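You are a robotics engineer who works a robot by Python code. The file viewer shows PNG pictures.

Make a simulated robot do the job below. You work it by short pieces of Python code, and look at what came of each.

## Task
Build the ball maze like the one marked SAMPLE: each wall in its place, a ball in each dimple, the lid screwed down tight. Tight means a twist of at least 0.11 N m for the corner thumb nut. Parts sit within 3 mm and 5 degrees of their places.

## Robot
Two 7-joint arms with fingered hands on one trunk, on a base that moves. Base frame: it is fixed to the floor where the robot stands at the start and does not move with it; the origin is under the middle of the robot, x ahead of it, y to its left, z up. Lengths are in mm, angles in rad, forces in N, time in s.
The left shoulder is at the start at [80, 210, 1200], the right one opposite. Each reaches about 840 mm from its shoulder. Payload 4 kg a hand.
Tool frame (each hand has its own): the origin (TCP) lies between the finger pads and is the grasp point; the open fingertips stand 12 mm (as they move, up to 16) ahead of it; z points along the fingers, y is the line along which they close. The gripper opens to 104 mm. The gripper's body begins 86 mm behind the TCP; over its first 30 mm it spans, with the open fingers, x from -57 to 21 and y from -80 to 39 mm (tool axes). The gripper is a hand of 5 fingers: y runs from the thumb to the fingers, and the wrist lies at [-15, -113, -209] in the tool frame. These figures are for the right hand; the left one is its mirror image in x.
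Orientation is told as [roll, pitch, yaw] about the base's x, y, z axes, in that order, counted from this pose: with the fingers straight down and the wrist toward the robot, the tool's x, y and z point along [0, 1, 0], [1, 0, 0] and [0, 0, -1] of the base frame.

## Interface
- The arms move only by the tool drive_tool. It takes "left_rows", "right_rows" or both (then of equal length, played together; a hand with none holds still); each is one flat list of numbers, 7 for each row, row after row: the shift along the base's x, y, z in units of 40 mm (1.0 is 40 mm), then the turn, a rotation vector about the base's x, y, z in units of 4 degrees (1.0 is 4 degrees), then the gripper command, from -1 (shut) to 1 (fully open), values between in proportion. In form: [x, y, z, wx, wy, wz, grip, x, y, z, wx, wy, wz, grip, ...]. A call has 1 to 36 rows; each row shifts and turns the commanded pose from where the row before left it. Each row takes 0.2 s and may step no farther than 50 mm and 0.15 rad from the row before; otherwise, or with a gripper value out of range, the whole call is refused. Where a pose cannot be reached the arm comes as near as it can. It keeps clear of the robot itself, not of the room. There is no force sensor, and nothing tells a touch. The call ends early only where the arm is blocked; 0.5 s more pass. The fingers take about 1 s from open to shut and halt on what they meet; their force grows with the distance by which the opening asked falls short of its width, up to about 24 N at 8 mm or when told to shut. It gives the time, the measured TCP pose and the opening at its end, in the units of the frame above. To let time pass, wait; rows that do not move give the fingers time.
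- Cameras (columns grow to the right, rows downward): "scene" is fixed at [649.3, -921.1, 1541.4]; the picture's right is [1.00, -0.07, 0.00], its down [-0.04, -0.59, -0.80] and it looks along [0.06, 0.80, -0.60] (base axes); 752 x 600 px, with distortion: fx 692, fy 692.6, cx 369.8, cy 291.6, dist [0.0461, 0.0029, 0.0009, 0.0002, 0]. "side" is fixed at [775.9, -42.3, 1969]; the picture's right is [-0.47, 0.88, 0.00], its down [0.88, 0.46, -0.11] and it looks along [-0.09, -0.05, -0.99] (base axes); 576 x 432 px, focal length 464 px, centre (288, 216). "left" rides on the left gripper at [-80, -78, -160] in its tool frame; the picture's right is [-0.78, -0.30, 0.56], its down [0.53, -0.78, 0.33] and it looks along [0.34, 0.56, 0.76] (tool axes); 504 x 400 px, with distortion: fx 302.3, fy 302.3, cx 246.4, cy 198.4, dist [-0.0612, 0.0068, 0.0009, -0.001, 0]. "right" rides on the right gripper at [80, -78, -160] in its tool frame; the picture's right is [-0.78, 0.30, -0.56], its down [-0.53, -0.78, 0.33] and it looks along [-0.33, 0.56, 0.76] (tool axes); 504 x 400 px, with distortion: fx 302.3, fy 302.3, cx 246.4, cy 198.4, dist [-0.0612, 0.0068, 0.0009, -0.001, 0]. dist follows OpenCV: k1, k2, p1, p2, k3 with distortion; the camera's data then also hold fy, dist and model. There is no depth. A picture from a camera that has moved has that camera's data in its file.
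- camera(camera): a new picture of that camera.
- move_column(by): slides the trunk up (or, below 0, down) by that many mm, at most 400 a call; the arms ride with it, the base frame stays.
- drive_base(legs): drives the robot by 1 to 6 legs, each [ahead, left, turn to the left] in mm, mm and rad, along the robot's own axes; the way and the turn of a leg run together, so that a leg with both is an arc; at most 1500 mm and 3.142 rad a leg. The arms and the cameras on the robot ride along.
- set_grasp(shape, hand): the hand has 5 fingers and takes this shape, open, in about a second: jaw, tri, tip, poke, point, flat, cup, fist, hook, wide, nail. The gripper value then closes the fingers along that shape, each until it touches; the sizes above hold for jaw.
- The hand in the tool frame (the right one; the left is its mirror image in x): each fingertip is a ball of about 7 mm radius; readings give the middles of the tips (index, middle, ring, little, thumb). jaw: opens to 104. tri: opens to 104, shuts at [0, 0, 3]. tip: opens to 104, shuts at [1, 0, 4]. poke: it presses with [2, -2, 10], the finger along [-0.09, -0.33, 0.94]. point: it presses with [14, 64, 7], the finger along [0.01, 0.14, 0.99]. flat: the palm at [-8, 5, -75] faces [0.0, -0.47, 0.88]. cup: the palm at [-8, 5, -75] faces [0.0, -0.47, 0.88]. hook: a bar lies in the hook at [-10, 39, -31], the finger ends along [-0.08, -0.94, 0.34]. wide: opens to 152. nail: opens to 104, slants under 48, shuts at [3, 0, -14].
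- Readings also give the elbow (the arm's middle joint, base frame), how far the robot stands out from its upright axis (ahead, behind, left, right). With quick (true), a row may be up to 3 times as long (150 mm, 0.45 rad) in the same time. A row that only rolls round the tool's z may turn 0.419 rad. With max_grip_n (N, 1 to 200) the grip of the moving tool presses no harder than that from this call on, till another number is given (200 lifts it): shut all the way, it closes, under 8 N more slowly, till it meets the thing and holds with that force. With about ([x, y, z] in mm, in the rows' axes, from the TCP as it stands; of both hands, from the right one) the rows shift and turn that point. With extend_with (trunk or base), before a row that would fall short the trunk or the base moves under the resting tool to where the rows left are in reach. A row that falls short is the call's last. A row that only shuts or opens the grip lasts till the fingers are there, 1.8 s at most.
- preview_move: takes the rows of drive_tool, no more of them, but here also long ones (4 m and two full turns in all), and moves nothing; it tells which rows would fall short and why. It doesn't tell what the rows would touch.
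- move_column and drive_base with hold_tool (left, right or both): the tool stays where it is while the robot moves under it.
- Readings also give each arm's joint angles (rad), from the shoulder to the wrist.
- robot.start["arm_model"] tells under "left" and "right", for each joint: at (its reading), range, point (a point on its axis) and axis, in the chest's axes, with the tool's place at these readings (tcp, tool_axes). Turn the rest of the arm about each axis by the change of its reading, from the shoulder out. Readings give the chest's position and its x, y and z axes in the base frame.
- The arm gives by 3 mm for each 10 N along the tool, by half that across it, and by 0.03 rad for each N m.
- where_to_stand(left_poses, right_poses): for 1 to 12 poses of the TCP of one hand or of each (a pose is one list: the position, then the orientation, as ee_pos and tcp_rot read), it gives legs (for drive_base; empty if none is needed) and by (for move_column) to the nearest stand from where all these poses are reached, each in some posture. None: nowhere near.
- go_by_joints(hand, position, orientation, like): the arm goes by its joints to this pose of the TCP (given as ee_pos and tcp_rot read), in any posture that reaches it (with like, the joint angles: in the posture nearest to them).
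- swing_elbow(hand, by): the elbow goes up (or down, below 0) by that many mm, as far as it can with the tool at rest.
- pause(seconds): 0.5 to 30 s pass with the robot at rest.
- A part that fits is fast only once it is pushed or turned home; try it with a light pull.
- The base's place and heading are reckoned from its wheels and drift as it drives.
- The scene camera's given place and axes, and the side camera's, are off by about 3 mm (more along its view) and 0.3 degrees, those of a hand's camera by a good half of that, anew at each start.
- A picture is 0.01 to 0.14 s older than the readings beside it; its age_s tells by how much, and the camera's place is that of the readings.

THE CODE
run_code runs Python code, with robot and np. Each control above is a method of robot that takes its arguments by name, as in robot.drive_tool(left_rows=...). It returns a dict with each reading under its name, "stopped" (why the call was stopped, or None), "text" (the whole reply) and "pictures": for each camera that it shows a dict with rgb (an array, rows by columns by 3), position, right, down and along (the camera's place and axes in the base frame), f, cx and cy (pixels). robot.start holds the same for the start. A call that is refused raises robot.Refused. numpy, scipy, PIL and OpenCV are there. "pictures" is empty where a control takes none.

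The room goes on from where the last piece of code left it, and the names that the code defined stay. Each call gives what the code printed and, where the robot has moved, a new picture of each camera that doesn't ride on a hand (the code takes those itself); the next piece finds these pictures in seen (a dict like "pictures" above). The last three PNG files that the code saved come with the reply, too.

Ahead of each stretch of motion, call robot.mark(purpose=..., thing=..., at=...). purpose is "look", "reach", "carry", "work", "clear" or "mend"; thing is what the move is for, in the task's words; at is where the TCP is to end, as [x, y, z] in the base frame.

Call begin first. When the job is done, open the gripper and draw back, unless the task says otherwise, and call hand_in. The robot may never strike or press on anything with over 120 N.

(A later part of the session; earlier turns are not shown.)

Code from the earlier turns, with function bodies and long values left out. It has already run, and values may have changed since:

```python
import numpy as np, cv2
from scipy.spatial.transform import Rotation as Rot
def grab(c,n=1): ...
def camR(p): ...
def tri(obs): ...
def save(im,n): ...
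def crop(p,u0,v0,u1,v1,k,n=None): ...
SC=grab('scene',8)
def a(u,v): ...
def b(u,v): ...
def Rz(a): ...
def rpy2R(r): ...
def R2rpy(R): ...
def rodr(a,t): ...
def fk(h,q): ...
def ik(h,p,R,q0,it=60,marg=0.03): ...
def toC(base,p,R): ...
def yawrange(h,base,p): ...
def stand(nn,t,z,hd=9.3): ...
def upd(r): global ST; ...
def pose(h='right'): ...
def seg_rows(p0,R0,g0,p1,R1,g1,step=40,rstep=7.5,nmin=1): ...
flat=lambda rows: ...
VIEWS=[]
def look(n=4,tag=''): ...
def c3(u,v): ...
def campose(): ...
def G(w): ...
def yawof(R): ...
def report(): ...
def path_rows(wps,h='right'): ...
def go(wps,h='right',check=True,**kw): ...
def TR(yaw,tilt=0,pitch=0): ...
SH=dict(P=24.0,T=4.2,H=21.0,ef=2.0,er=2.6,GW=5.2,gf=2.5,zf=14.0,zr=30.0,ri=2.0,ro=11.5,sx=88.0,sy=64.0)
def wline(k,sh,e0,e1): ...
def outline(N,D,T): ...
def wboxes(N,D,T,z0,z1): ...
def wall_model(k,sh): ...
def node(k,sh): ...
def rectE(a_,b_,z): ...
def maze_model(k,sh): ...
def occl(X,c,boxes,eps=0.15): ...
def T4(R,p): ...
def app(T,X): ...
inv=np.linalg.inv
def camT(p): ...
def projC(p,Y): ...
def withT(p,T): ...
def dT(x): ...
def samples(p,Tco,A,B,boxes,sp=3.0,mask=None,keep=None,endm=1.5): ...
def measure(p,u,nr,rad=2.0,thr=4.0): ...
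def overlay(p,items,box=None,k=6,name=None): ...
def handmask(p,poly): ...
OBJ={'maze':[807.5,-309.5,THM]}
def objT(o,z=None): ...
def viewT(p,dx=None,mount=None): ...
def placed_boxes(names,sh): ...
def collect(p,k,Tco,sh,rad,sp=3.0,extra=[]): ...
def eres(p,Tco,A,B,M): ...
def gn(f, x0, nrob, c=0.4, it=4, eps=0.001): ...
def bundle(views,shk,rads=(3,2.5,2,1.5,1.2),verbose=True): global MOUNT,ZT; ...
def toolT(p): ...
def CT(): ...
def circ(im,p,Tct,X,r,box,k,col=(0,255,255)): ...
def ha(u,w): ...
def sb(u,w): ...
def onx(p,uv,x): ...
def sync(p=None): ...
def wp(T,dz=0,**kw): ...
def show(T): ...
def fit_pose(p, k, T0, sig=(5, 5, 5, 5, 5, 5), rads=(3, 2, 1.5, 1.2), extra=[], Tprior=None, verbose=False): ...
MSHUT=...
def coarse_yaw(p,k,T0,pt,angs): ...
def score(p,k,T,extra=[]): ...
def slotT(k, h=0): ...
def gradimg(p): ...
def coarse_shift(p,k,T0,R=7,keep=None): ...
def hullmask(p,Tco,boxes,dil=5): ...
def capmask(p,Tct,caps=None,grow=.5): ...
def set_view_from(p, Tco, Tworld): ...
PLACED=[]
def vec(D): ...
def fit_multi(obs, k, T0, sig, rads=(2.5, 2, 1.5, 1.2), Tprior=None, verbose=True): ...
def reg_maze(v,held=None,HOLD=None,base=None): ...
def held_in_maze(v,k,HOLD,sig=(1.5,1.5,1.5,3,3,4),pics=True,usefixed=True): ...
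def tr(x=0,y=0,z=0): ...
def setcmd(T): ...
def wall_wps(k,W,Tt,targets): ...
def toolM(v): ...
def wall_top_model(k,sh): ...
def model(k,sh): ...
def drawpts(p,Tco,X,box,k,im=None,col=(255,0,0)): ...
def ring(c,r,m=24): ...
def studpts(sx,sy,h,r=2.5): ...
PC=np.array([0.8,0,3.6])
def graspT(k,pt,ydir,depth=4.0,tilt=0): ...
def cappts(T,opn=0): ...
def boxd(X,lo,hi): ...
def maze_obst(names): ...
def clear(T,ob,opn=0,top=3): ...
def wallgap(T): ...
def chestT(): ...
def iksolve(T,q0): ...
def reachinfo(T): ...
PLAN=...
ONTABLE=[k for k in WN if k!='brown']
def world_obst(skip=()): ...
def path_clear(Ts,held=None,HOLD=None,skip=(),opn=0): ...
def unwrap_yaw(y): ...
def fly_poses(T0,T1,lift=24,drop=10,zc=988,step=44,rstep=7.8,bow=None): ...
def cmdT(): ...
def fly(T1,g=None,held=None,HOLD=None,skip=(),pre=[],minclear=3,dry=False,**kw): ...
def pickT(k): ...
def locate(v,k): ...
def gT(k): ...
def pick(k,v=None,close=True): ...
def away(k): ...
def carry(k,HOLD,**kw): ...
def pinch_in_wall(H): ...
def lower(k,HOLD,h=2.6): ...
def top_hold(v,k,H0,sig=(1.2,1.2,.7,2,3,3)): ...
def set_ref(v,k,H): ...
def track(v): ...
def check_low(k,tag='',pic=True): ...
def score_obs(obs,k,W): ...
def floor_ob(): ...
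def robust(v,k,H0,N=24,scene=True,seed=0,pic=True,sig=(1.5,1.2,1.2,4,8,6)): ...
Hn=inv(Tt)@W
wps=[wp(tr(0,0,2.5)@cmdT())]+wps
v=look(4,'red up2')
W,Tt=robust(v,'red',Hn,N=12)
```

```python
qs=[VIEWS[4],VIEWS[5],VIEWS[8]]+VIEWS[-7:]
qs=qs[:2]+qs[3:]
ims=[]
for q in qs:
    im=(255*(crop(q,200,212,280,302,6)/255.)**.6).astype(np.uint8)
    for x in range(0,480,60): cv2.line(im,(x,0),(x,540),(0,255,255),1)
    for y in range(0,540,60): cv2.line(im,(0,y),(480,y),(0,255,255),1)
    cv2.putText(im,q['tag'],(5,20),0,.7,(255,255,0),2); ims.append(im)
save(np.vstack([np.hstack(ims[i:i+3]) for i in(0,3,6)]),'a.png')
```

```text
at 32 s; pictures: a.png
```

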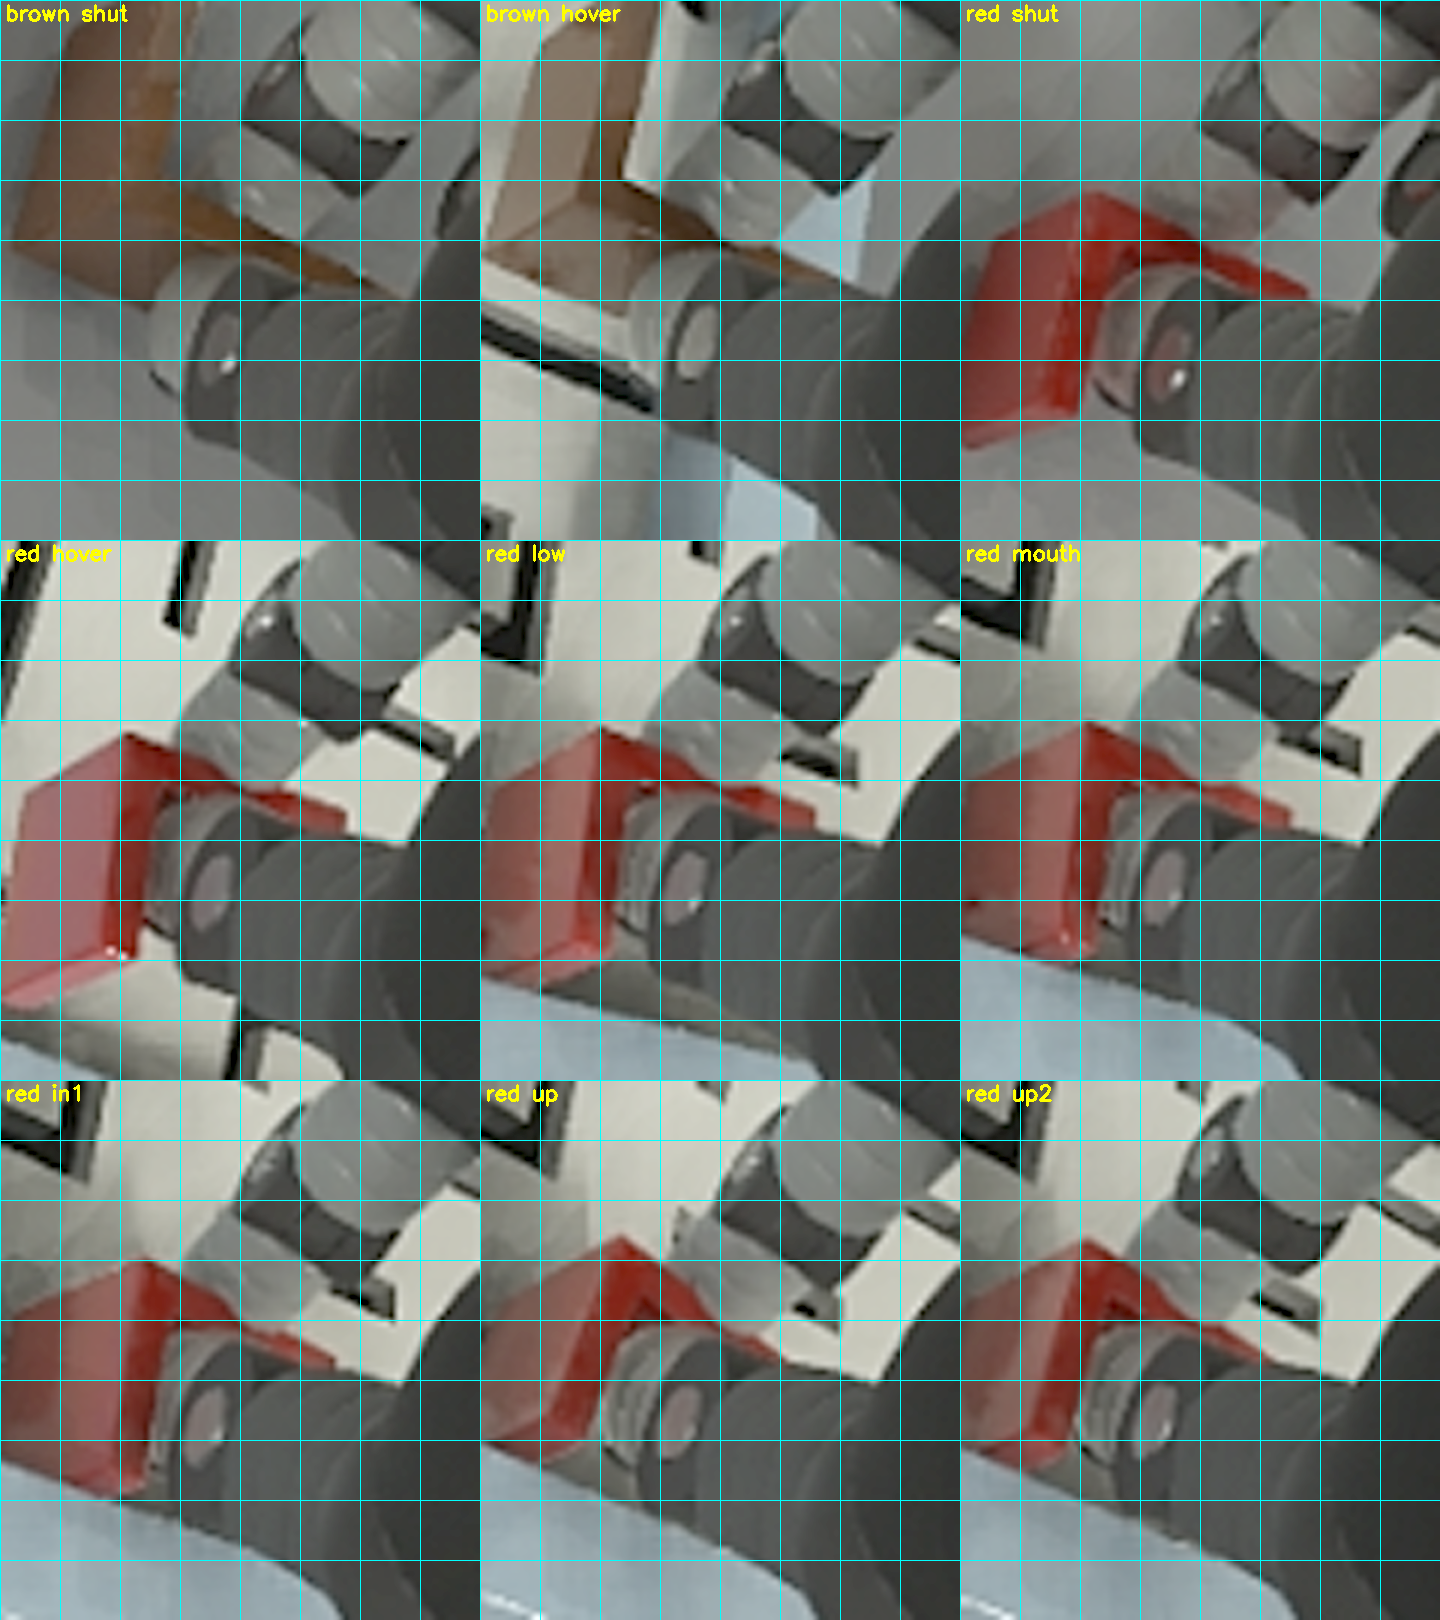

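```python
Hn=inv(Tt)@W
setcmd(objT(OBJ['maze'])@Tt)
go([wp(tr(0,0,2.5)@cmdT()),dict(),dict()],max_grip_n=5); report()
v=look(4,'red 5N'); reg_maze(v,'red',Hn); W,Tt=robust(v,'red',Hn,N=16,pic=False); Hn=inv(Tt)@W; print('hold',vec(gT('red')@Hn).round(2),pinch_in_wall(Hn))
upd(robot.pause(seconds=0.8)); report()
v=look(4,'red 5N b'); reg_maze(v,'red',Hn); W,Tt=robust(v,'red',Hn,N=16); Hn=inv(Tt)@W; print('hold',vec(gT('red')@Hn).round(2),pinch_in_wall(Hn))
def strip(qs,name='b.png'):
    ims=[]
    for q in qs:
        im=(255*(crop(q,190,202,290,302,5)/255.)**.6).astype(np.uint8)
        for x in range(0,500,50): cv2.line(im,(x,0),(x,500),(0,255,255),1); cv2.line(im,(0,x),(500,x),(0,255,255),1)
        cv2.putText(im,q['tag'],(5,20),0,.7,(255,255,0),2); ims.append(im)
    save(np.hstack(ims),name)
strip(VIEWS[-3:])
```

```text
t 33.1 tcp [ 764.9 -267.1  936. ] [-7.16 -9.17 -0.06] | cam [ 765.3 -269.2  936.9] [-7.22 -9.35 -0.04] | cmd [ 765.4 -269.5  937.9] [-7.23 -9.36 -0.08] 
  w 1.8 tips [1.4, 5.5, 3.7] [2.0, -9.5, 2.9] elbow [370.6, -123.0, 1021.6] q [1.445, -0.194, -0.625, 2.026, 0.164, -1.098, -0.543] chest z 1310.1
 fit maze n 567 mad 0.1 sd [0.13 0.12 0.13 0.07 0.06 0.04]
   0.783 [  0.9    2.51   1.37   1.36  -4.27 -14.72]
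   0.774 [  0.77   2.49   1.63   2.    -4.41 -14.21]
   0.758 [  0.69   2.4    1.71   1.99  -4.45 -14.  ]
   0.755 [  0.66   2.33   1.71   1.85  -4.45 -13.92]
hold [ -1.95   0.72   0.91  -3.02   3.18 -12.27] [13.9   1.47 17.83]
t 33.9 tcp [ 764.9 -267.1  936. ] [-7.16 -9.17 -0.06] | cam [ 765.2 -269.2  936.9] [-7.22 -9.36 -0.04] | cmd [ 765.4 -269.5  937.9] [-7.23 -9.36 -0.08] 
  w 0.8 tips [1.4, 5.5, 3.7] [2.2, -9.1, 3.2] elbow [370.6, -123.0, 1021.6] q [1.445, -0.194, -0.625, 2.026, 0.164, -1.098, -0.543] chest z 1310.1
 fit maze n 569 mad 0.1 sd [0.12 0.12 0.13 0.07 0.06 0.04]
   0.803 [  1.32   2.84   1.14   2.12  -4.09 -15.  ]
   0.803 [  1.32   2.84   1.14   2.11  -4.09 -15.  ]
   0.796 [  1.34   2.87   1.13   2.16  -4.09 -15.  ]
   0.796 [  1.35   2.89   1.13   2.19  -4.07 -15.08]
hold [ -1.64   1.08   0.52  -2.32   3.37 -12.61] [13.56  1.32 18.24]
at 34 s; pictures: scene, side, a.png, b.png
```

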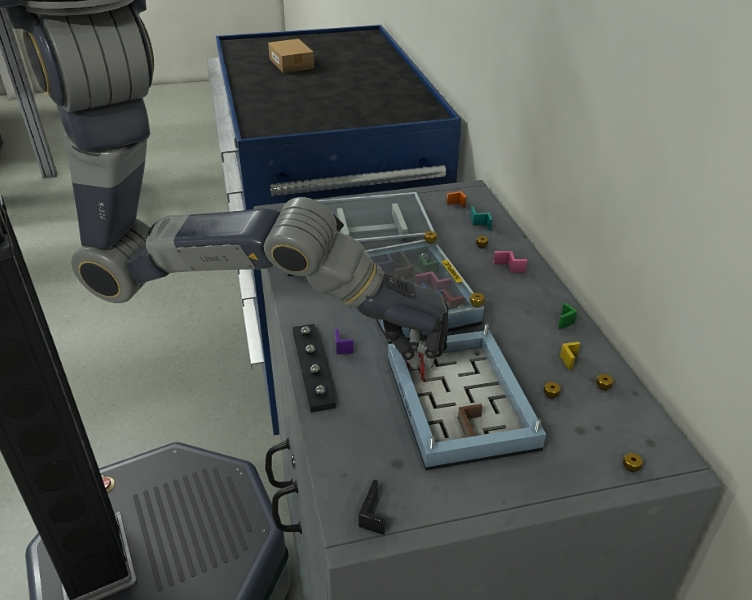

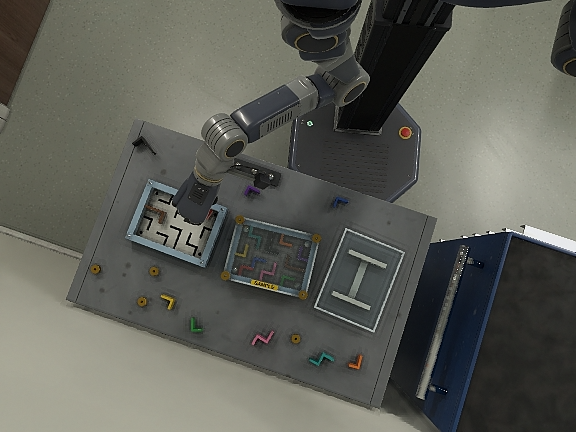

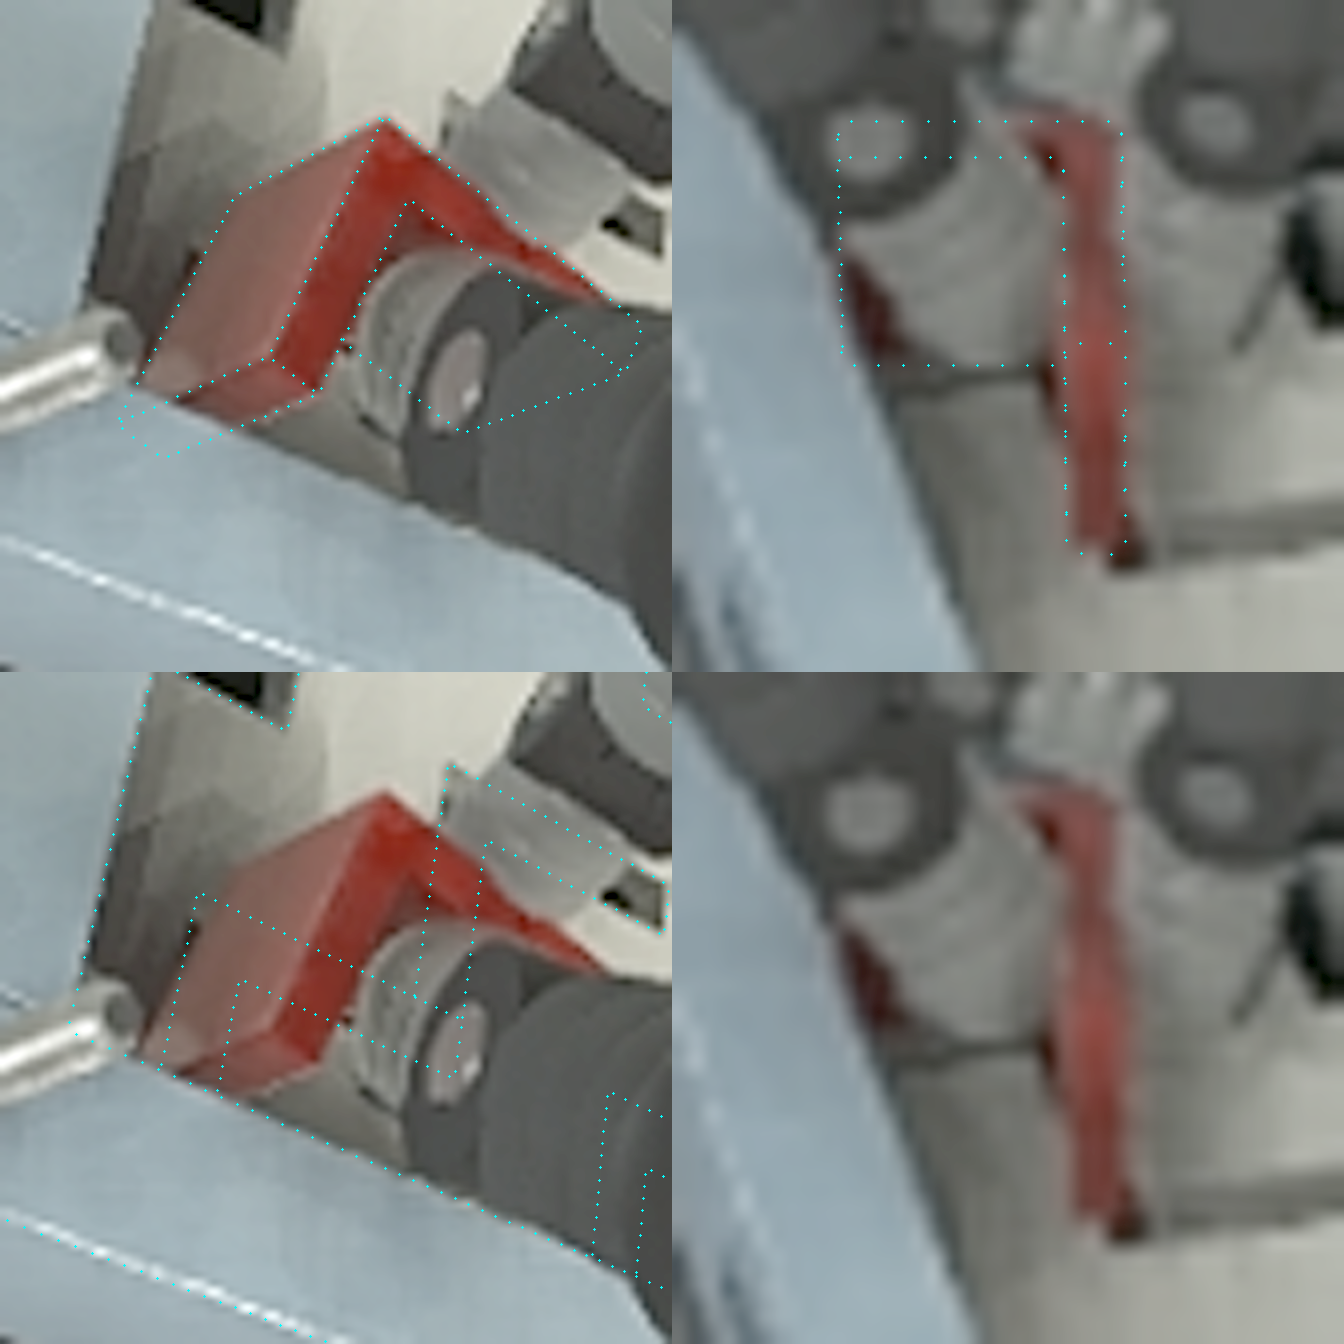

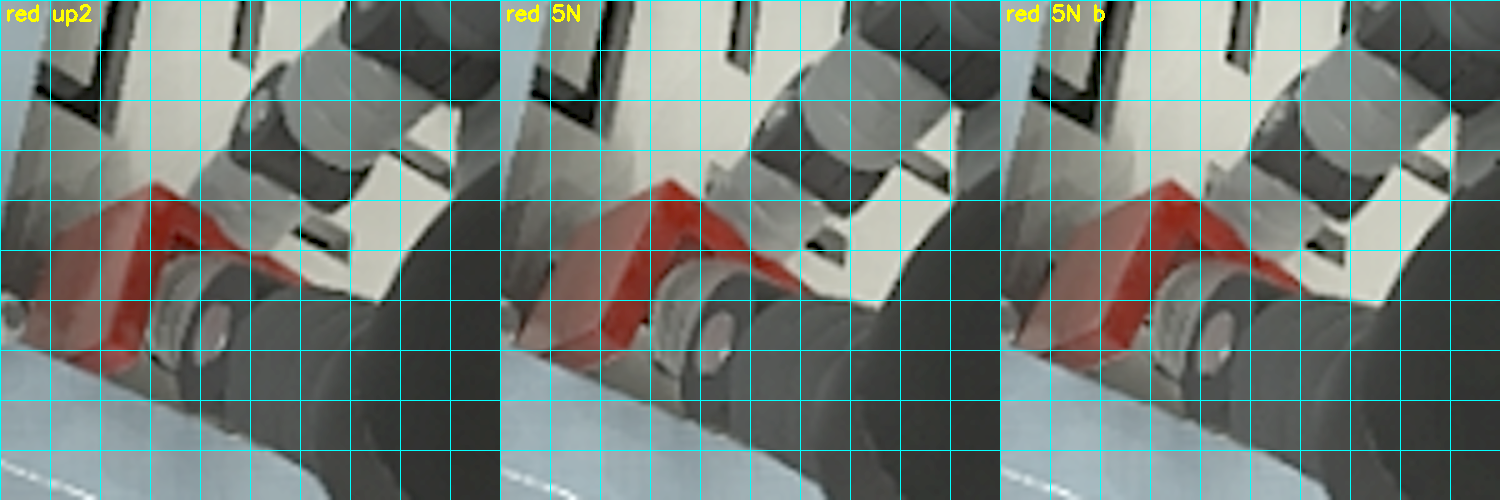

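```python
go(wall_wps('red',W,Tt,[(0.3,1.0,2.8,5),(0.1,0.2,2.0,5)])+[dict()]); report()
v=look(4,'red al'); reg_maze(v,'red',Hn); print('by hold',vec(inv(slotT('red'))@toolM(v)@Hn).round(2)); W,Tt=robust(v,'red',Hn,N=12); H2=inv(Tt)@W; print('hold',vec(gT('red')@H2).round(2),pinch_in_wall(H2))
strip(VIEWS[-2:])
```

```text
t 35.1 tcp [ 768.  -269.   937.7] [-3.27 -7.28 14.44] | cam [ 767.8 -269.3  936.3] [-3.11 -7.37 14.42] | cmd [ 767.3 -269.6  936.4] [-3.14 -7.28 14.3 ] 
  w 0.7 tips [1.4, 5.5, 3.7] [1.0, -8.3, 2.8] elbow [393.5, -164.0, 1009.9] q [1.464, -0.03, -0.553, 1.937, 0.485, -1.312, -0.78] chest z 1310.1
 fit maze n 586 mad 0.08 sd [0.09 0.13 0.11 0.07 0.07 0.04]
by hold [-0.43  1.06  1.76  0.12 -0.01  0.09]
   0.802 [ 0.35  0.88  0.9  -0.36 -0.98  1.63]
   0.801 [ 0.34  0.86  0.92 -0.38 -0.98  1.62]
   0.801 [ 0.34  0.86  0.92 -0.38 -0.98  1.62]
   0.801 [ 0.34  0.86  0.92 -0.38 -0.98  1.62]
hold [ -0.97   0.7   -0.38  -2.86   2.48 -11.03] [13.14  0.99 18.89]
at 35 s; pictures: scene, side, a.png, b.png
```

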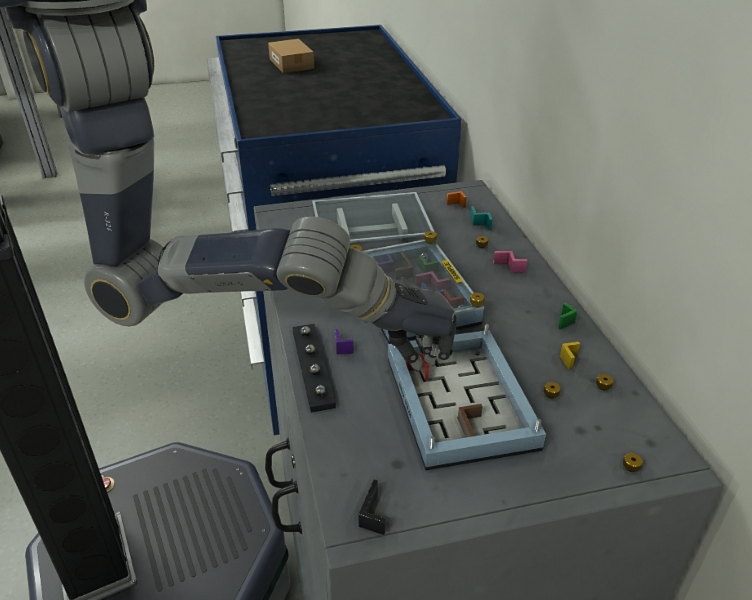

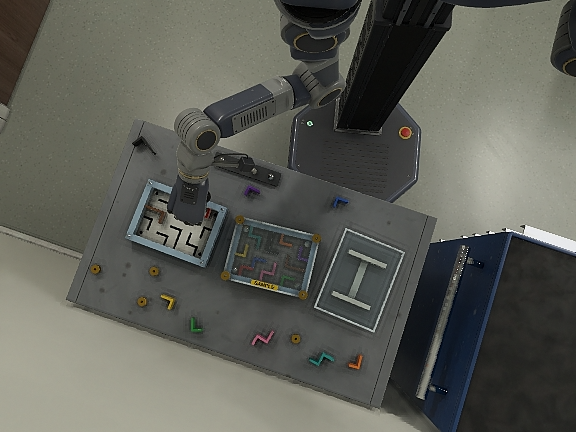

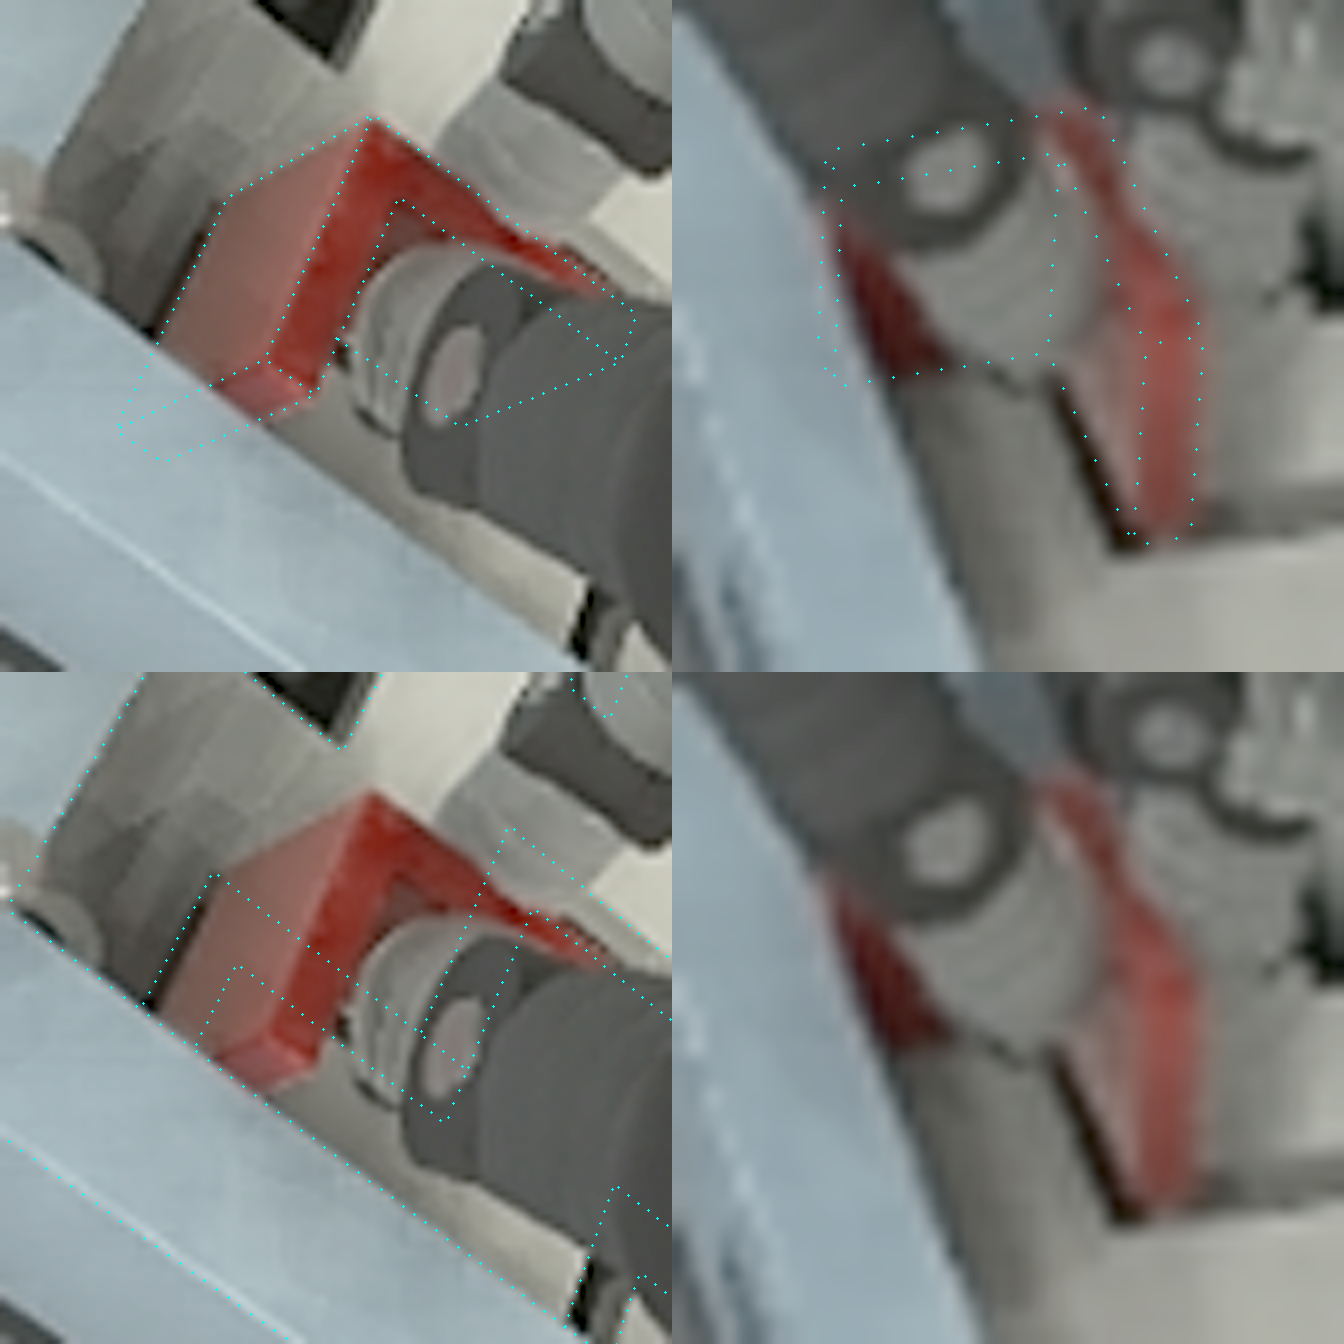

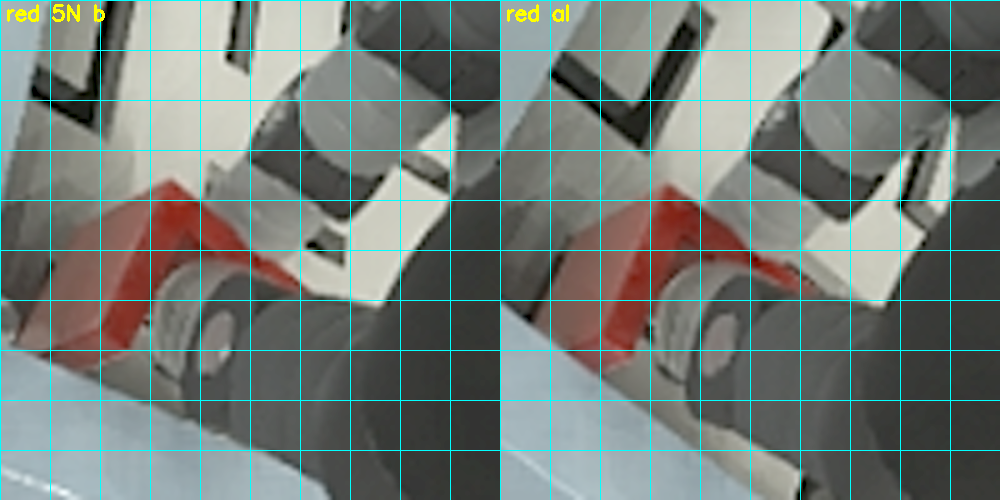

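```python
robot.mark(purpose='carry',thing='red wall',at=[767,-270,930])
Hn=H2
w_=wall_wps('red',W,Tt,[(0,0,1.0,5),(0,0,-2.0,1.5)])
go([w_[0],dict(),w_[1]]); report()
v=look(4,'red in2'); reg_maze(v,'red',Hn); print('by hold',vec(inv(slotT('red'))@toolM(v)@Hn).round(2)); W,Tt=robust(v,'red',Hn,N=12); H2=inv(Tt)@W; print('hold',vec(gT('red')@H2).round(2),pinch_in_wall(H2))
```

```text
t 36.2 tcp [ 765.6 -270.6  932.8] [-2.18 -7.56 12.61] | cam [ 767.  -270.2  932.6] [-2.23 -7.7  12.76] | cmd [ 766.7 -269.3  933. ] [-2.21 -7.87 12.63] 
  w 1.6 tips [1.4, 5.5, 3.7] [1.0, -8.3, 2.8] elbow [390.9, -162.0, 1006.9] q [1.47, -0.045, -0.545, 1.936, 0.485, -1.299, -0.77] chest z 1310.1
 fit maze n 574 mad 0.08 sd [0.09 0.13 0.12 0.07 0.08 0.04]
by hold [ 0.69 -0.25 -1.83 -0.19 -0.07 -0.01]
   0.836 [ 0.53 -0.37 -1.39 -1.83  1.68 -0.86]
   0.836 [ 0.53 -0.36 -1.4  -1.83  1.68 -0.88]
   0.836 [ 0.53 -0.36 -1.4  -1.83  1.69 -0.88]
   0.835 [ 0.53 -0.36 -1.4  -1.83  1.68 -0.88]
hold [ -1.13   0.64   0.07  -4.35   4.37 -11.89] [12.72  0.76 18.88]
at 36 s; pictures: scene, side, a.png
```

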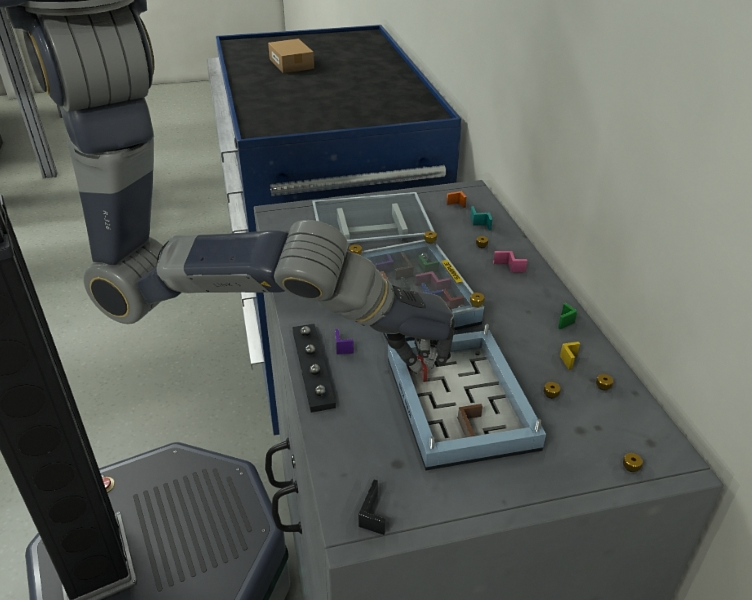

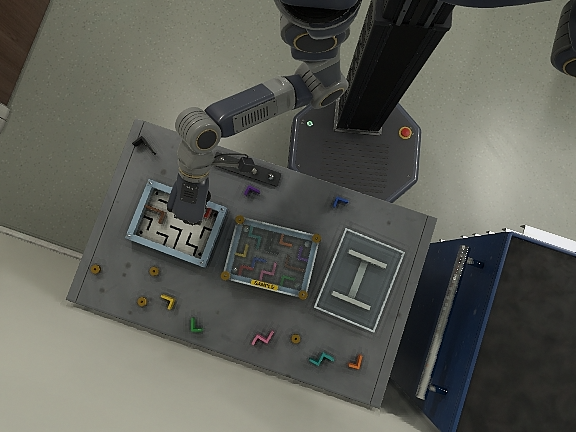

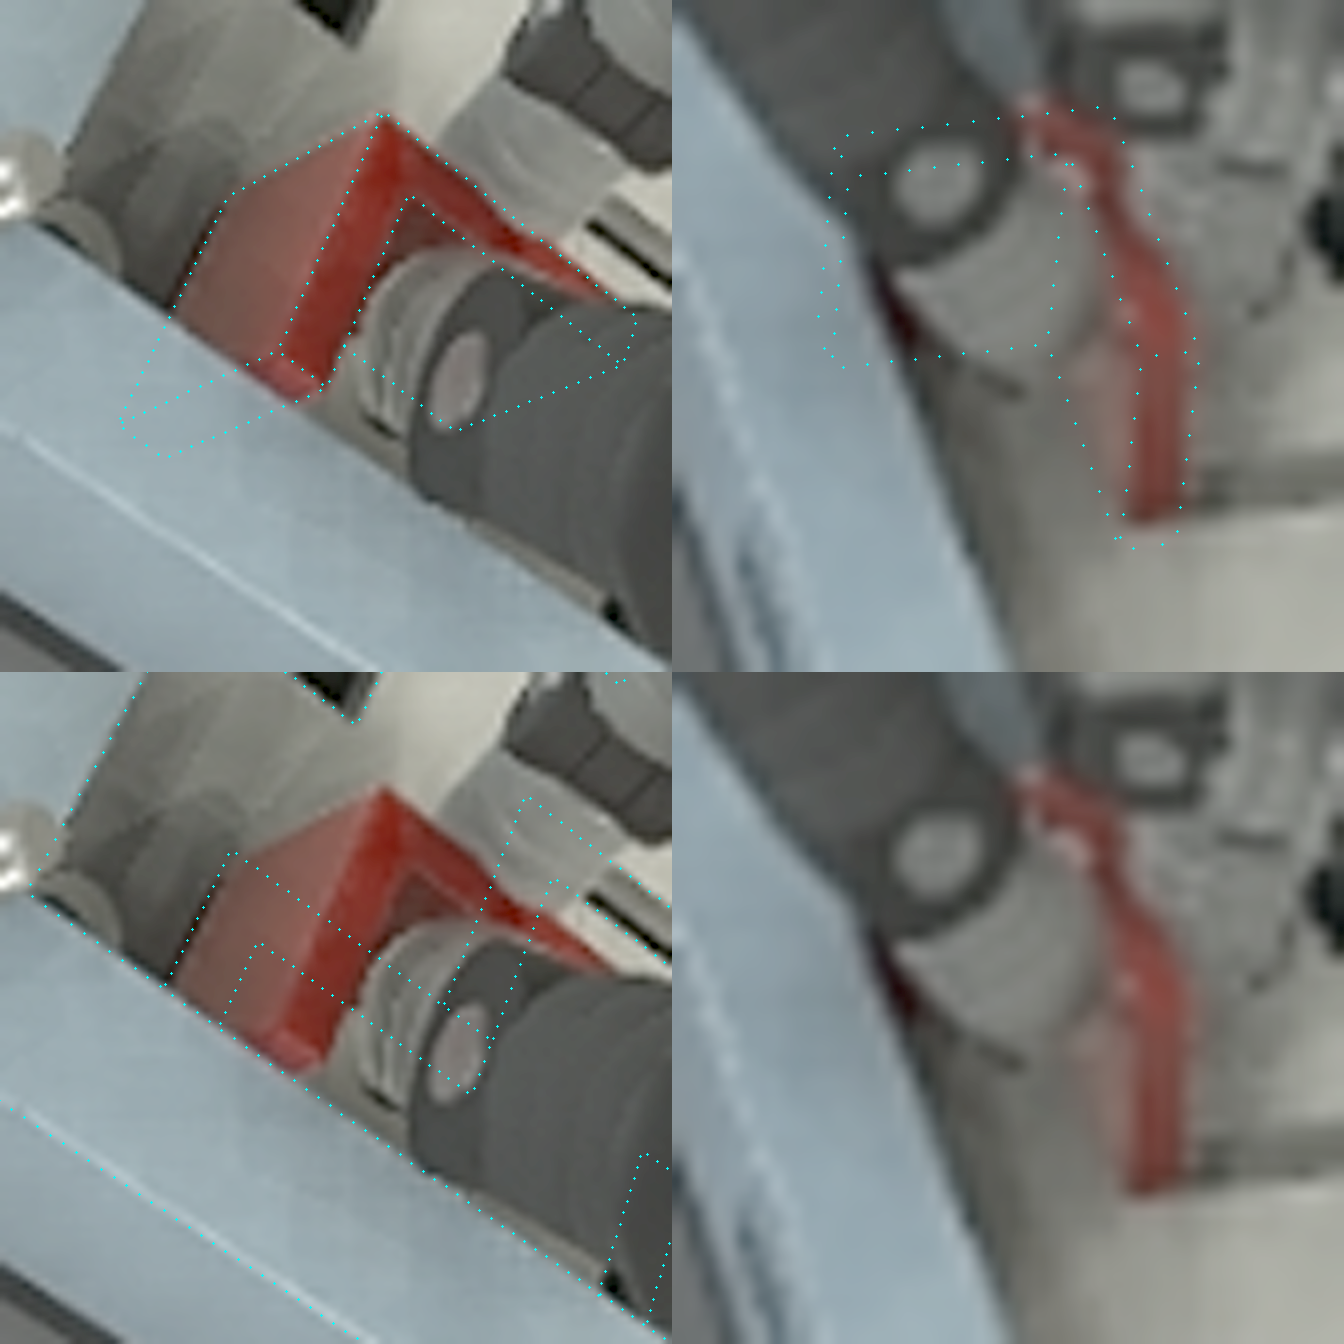

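```python
robot.mark(purpose='work',thing='red wall',at=[767,-270,930])
Wm=Tt@Hn@dT(vec(inv(Hn)@H2)*.5)
go(wall_wps('red',Wm,Tt,[(0.1,0,-4.5,1.6)])); report()
v=look(4,'red in3'); reg_maze(v,'red',Hn); print('by hold',vec(inv(slotT('red'))@toolM(v)@H2).round(2)); W,Tt=robust(v,'red',H2,N=12)
```

```text
t 37.0 tcp [ 766.9 -267.7  930.3] [-2.98 -8.71 13.18] | cam [ 766.7 -269.3  930.2] [-3.05 -8.77 13.24] | cmd [ 766.5 -269.1  930.5] [-3.17 -8.6  13.2 ] 
  w 1.6 tips [1.4, 5.5, 3.7] [1.0, -8.3, 2.8] elbow [388.6, -155.3, 1012.1] q [1.471, -0.07, -0.538, 1.936, 0.494, -1.269, -0.81] chest z 1310.1
 fit maze n 542 mad 0.08 sd [0.1  0.14 0.13 0.07 0.07 0.04]
by hold [-0.17  0.24 -3.9  -0.82  0.98 -0.59]
   0.836 [-0.   -0.28 -3.73 -1.21  0.41  0.33]
   0.836 [-0.   -0.28 -3.73 -1.22  0.41  0.34]
   0.836 [-0.   -0.25 -3.75 -1.18  0.44  0.28]
   0.836 [-0.   -0.25 -3.75 -1.18  0.44  0.28]
at 37 s; pictures: scene, side, a.png
```

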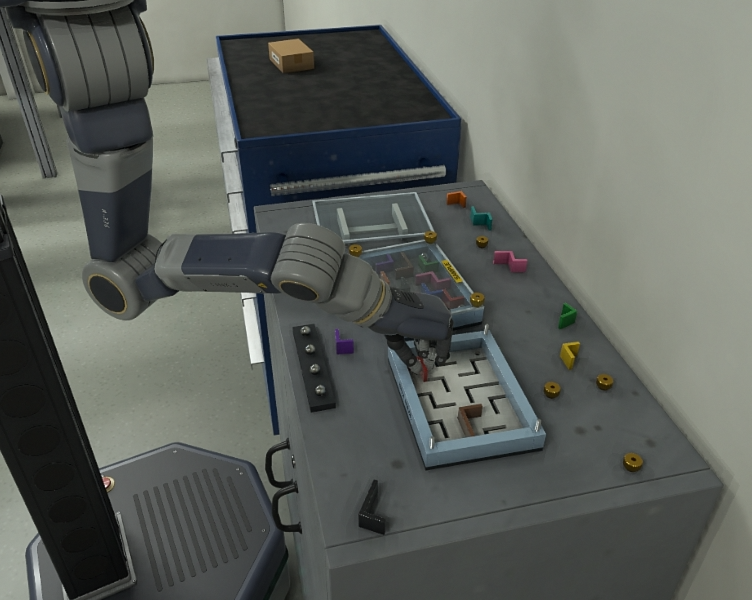

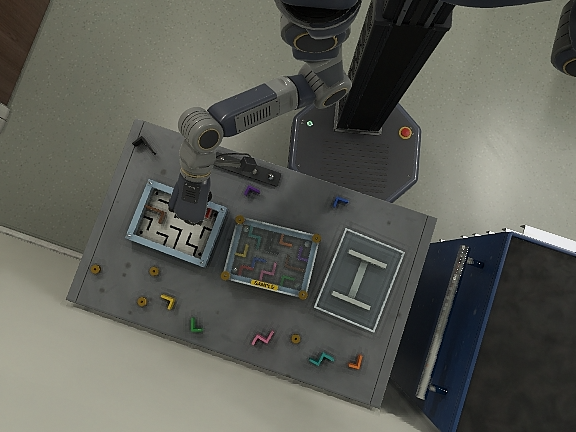

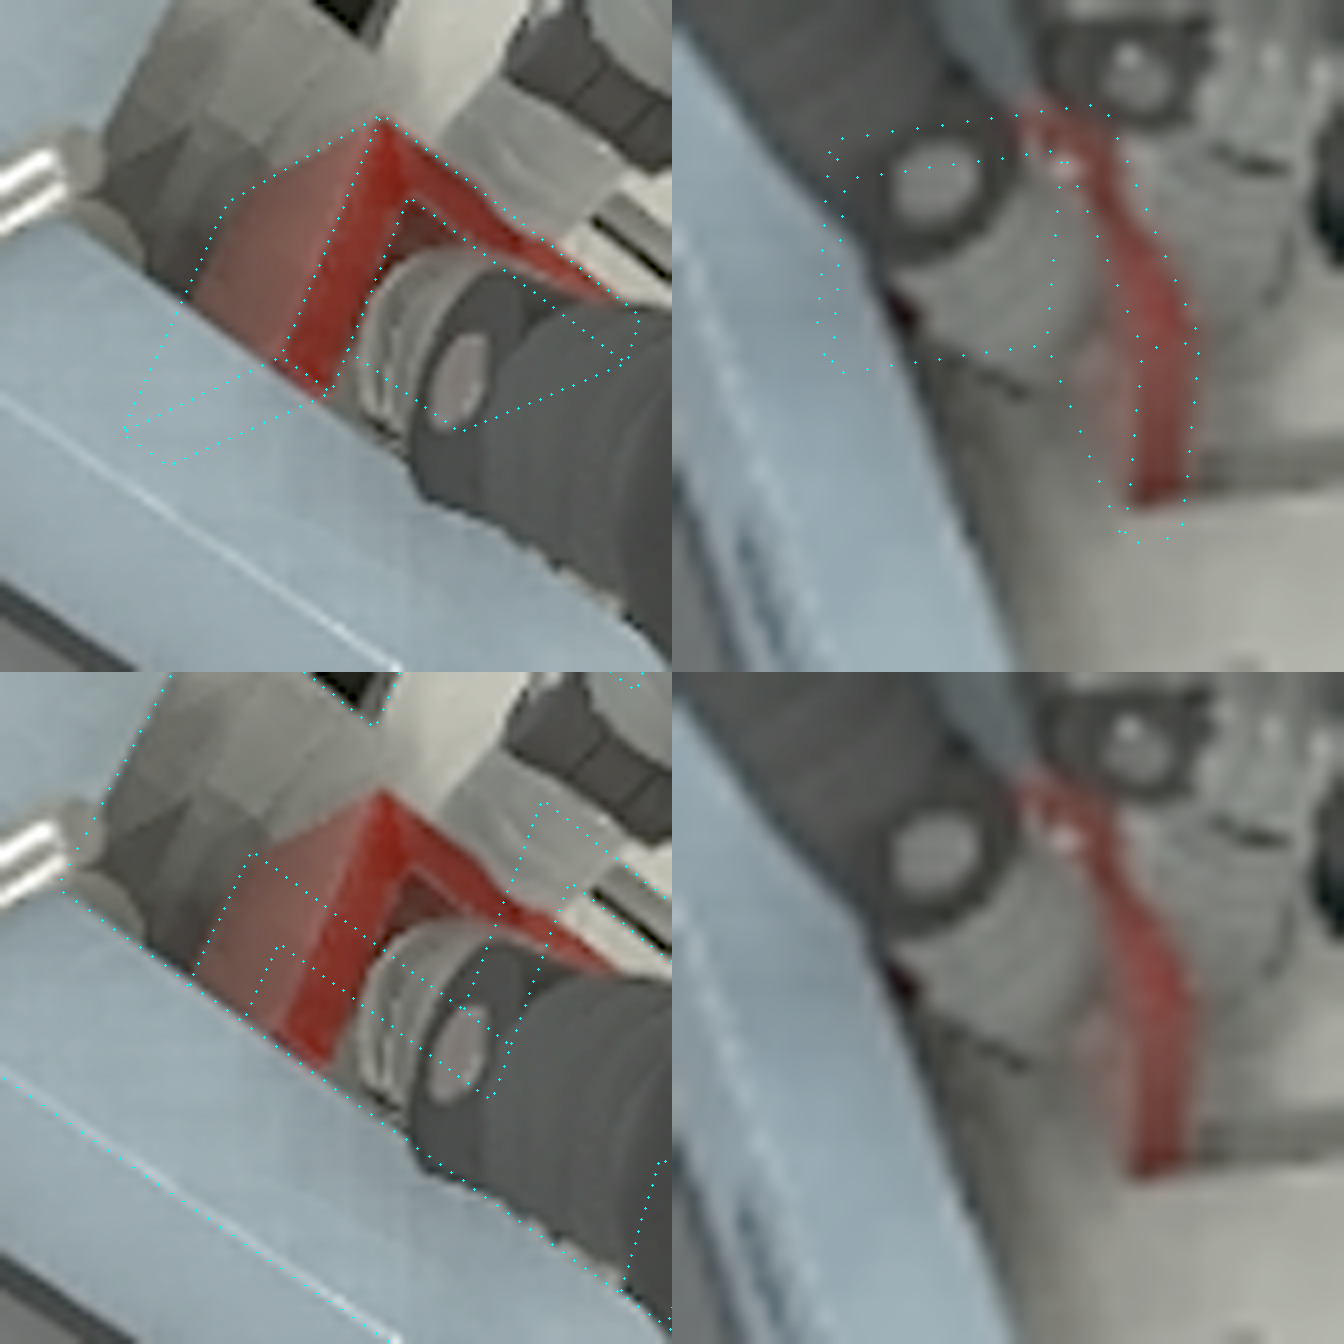

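```python
ROFF=Rot.from_rotvec([-6,0,0],degrees=True).as_matrix(); PC=np.array([1.2,-1.7,3.5])
def gT(k): return graspT(k,PLAN[k][0],PLAN[k][1],4.2,PLAN[k][2])
def pickT(k): return objT(OBJ[k])@gT(k)
def pick(k,v=None,N=5):
    v=look(4,k+' pre')
    T=locate(v,k); Wk=objT(OBJ[k]); setcmd(Wk@inv(T)@inv(CT()))
    go([wp(Wk@gT(k),step=10)])
    v=look(4,k+' at'); T=locate(v,k); Tt=inv(T)@inv(CT()); e=app(Tt,PC)-app(gT(k),PC); print(' pinch centre error',e.round(2))
    im1=overlay(v,[(T,model(k,SH))],(170,175,310,315),5)
    setcmd(Wk@Tt)
    if np.abs(e).max()>4: save(im1,'a.png'); raise RuntimeError('far off')
    wps=[wp(Wk@gT(k))] if np.abs(e).max()>1.2 else []
    go(wps+[dict(g=-1)],max_grip_n=N); report()
    v=look(4,k+' shut'); v['mask']=MSHUT; T0=inv(CT())@inv(gT(k)); res=[]; c=app(gT(k),PC)
    for a_ in(-10,-5,0,5,10):
        T=fit_pose(v,k,coarse_shift(v,k,T0@tr(*c)@T4(Rz(a_),[0,0,0])@tr(*-c),2),sig=(3,3,1,3,3,8),Tprior=T0); res.append((score(v,k,T),T))
    sc,T=max(res,key=lambda z:z[0]); H=CT()@T
    print(' hold vs plan',vec(gT(k)@H).round(2),'score',round(sc,2),pinch_in_wall(H))
    save(np.hstack([im1,overlay(v,[(T,model(k,SH))],(170,175,310,315),5)]),'b.png')
    ONTABLE.remove(k); return H
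def release_to(k,Tt,nxt,Tn,g=22,opn=8,shift=(0,0),**kw):
    M=objT(OBJ['maze']); setcmd(M@Tt)
    robot.mark(purpose='clear',thing=k+' wall',at=[float(x) for x in cmdT()[:3,3]+[0,0,24]])
    go([dict(g=G(opn))]); PLACED.append(k)
    robot.mark(purpose='reach',thing=nxt,at=[float(x) for x in Tn[:3,3]])
    fly(tr(0,0,18)@Tn,G(g),**kw)
release_to('red',Tt,'yellow wall',pickT('yellow'))
HOLD=pick('yellow')
```

```text
rows 10 clear [(10.8, 7, 'idxtip', 'yellow'), (26.9, 7, 'thumbtip', 'table'), (34.4, 7, 'idxtip', 'nut2'), (35.3, 0, 'thumbtip', 'red')]
t 41.5 tcp [ 963.7 -250.7  940.8] [ 0.   -6.07  7.39] | cam [ 964.4 -253.1  941.5] [ 0.   -6.27  7.46] | cmd [ 965.7 -250.6  939.8] [ 0.   -6.    7.01] 
  w 20.9 tips [-0.5, 17.9, 4.2] [-0.3, -19.1, 3.0] elbow [541.5, -286.2, 1055.6] q [1.002, 0.618, -0.623, 1.272, 0.469, -1.037, -0.164] chest z 1310.3
 fit yellow n 88 mad 0.07 sd [0.43 0.3  0.76 0.18 0.18 0.5 ]
 off from map [-0.32  1.12  0.13 -0.03  0.02 -0.15]
 fit yellow n 100 mad 0.1 sd [0.4  0.29 0.66 0.18 0.18 0.39]
 off from map [0.51 0.55 0.02 0.03 0.02 0.11]
 pinch centre error [-1.07 -0.25 -1.26]
t 44.1 tcp [ 964.9 -250.3  922.9] [-0.06 -5.61  7.22] | cam [ 966.4 -250.9  921.6] [-0.07 -5.66  7.2 ] | cmd [ 965.7 -250.6  921.8] [ 0.   -6.    7.01] 
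  w 2.0 tips [2.1, 4.4, 4.2] [-0.2, -11.4, 1.5] elbow [541.4, -285.7, 1052.9] q [1.005, 0.614, -0.656, 1.225, 0.469, -0.983, -0.152] chest z 1310.3
 hold vs plan [ 3.7  -0.39 -0.19 -0.37  0.73  9.01] score 0.81 [-1.79 13.7  17.76]
at 44 s; pictures: scene, side, b.png
```

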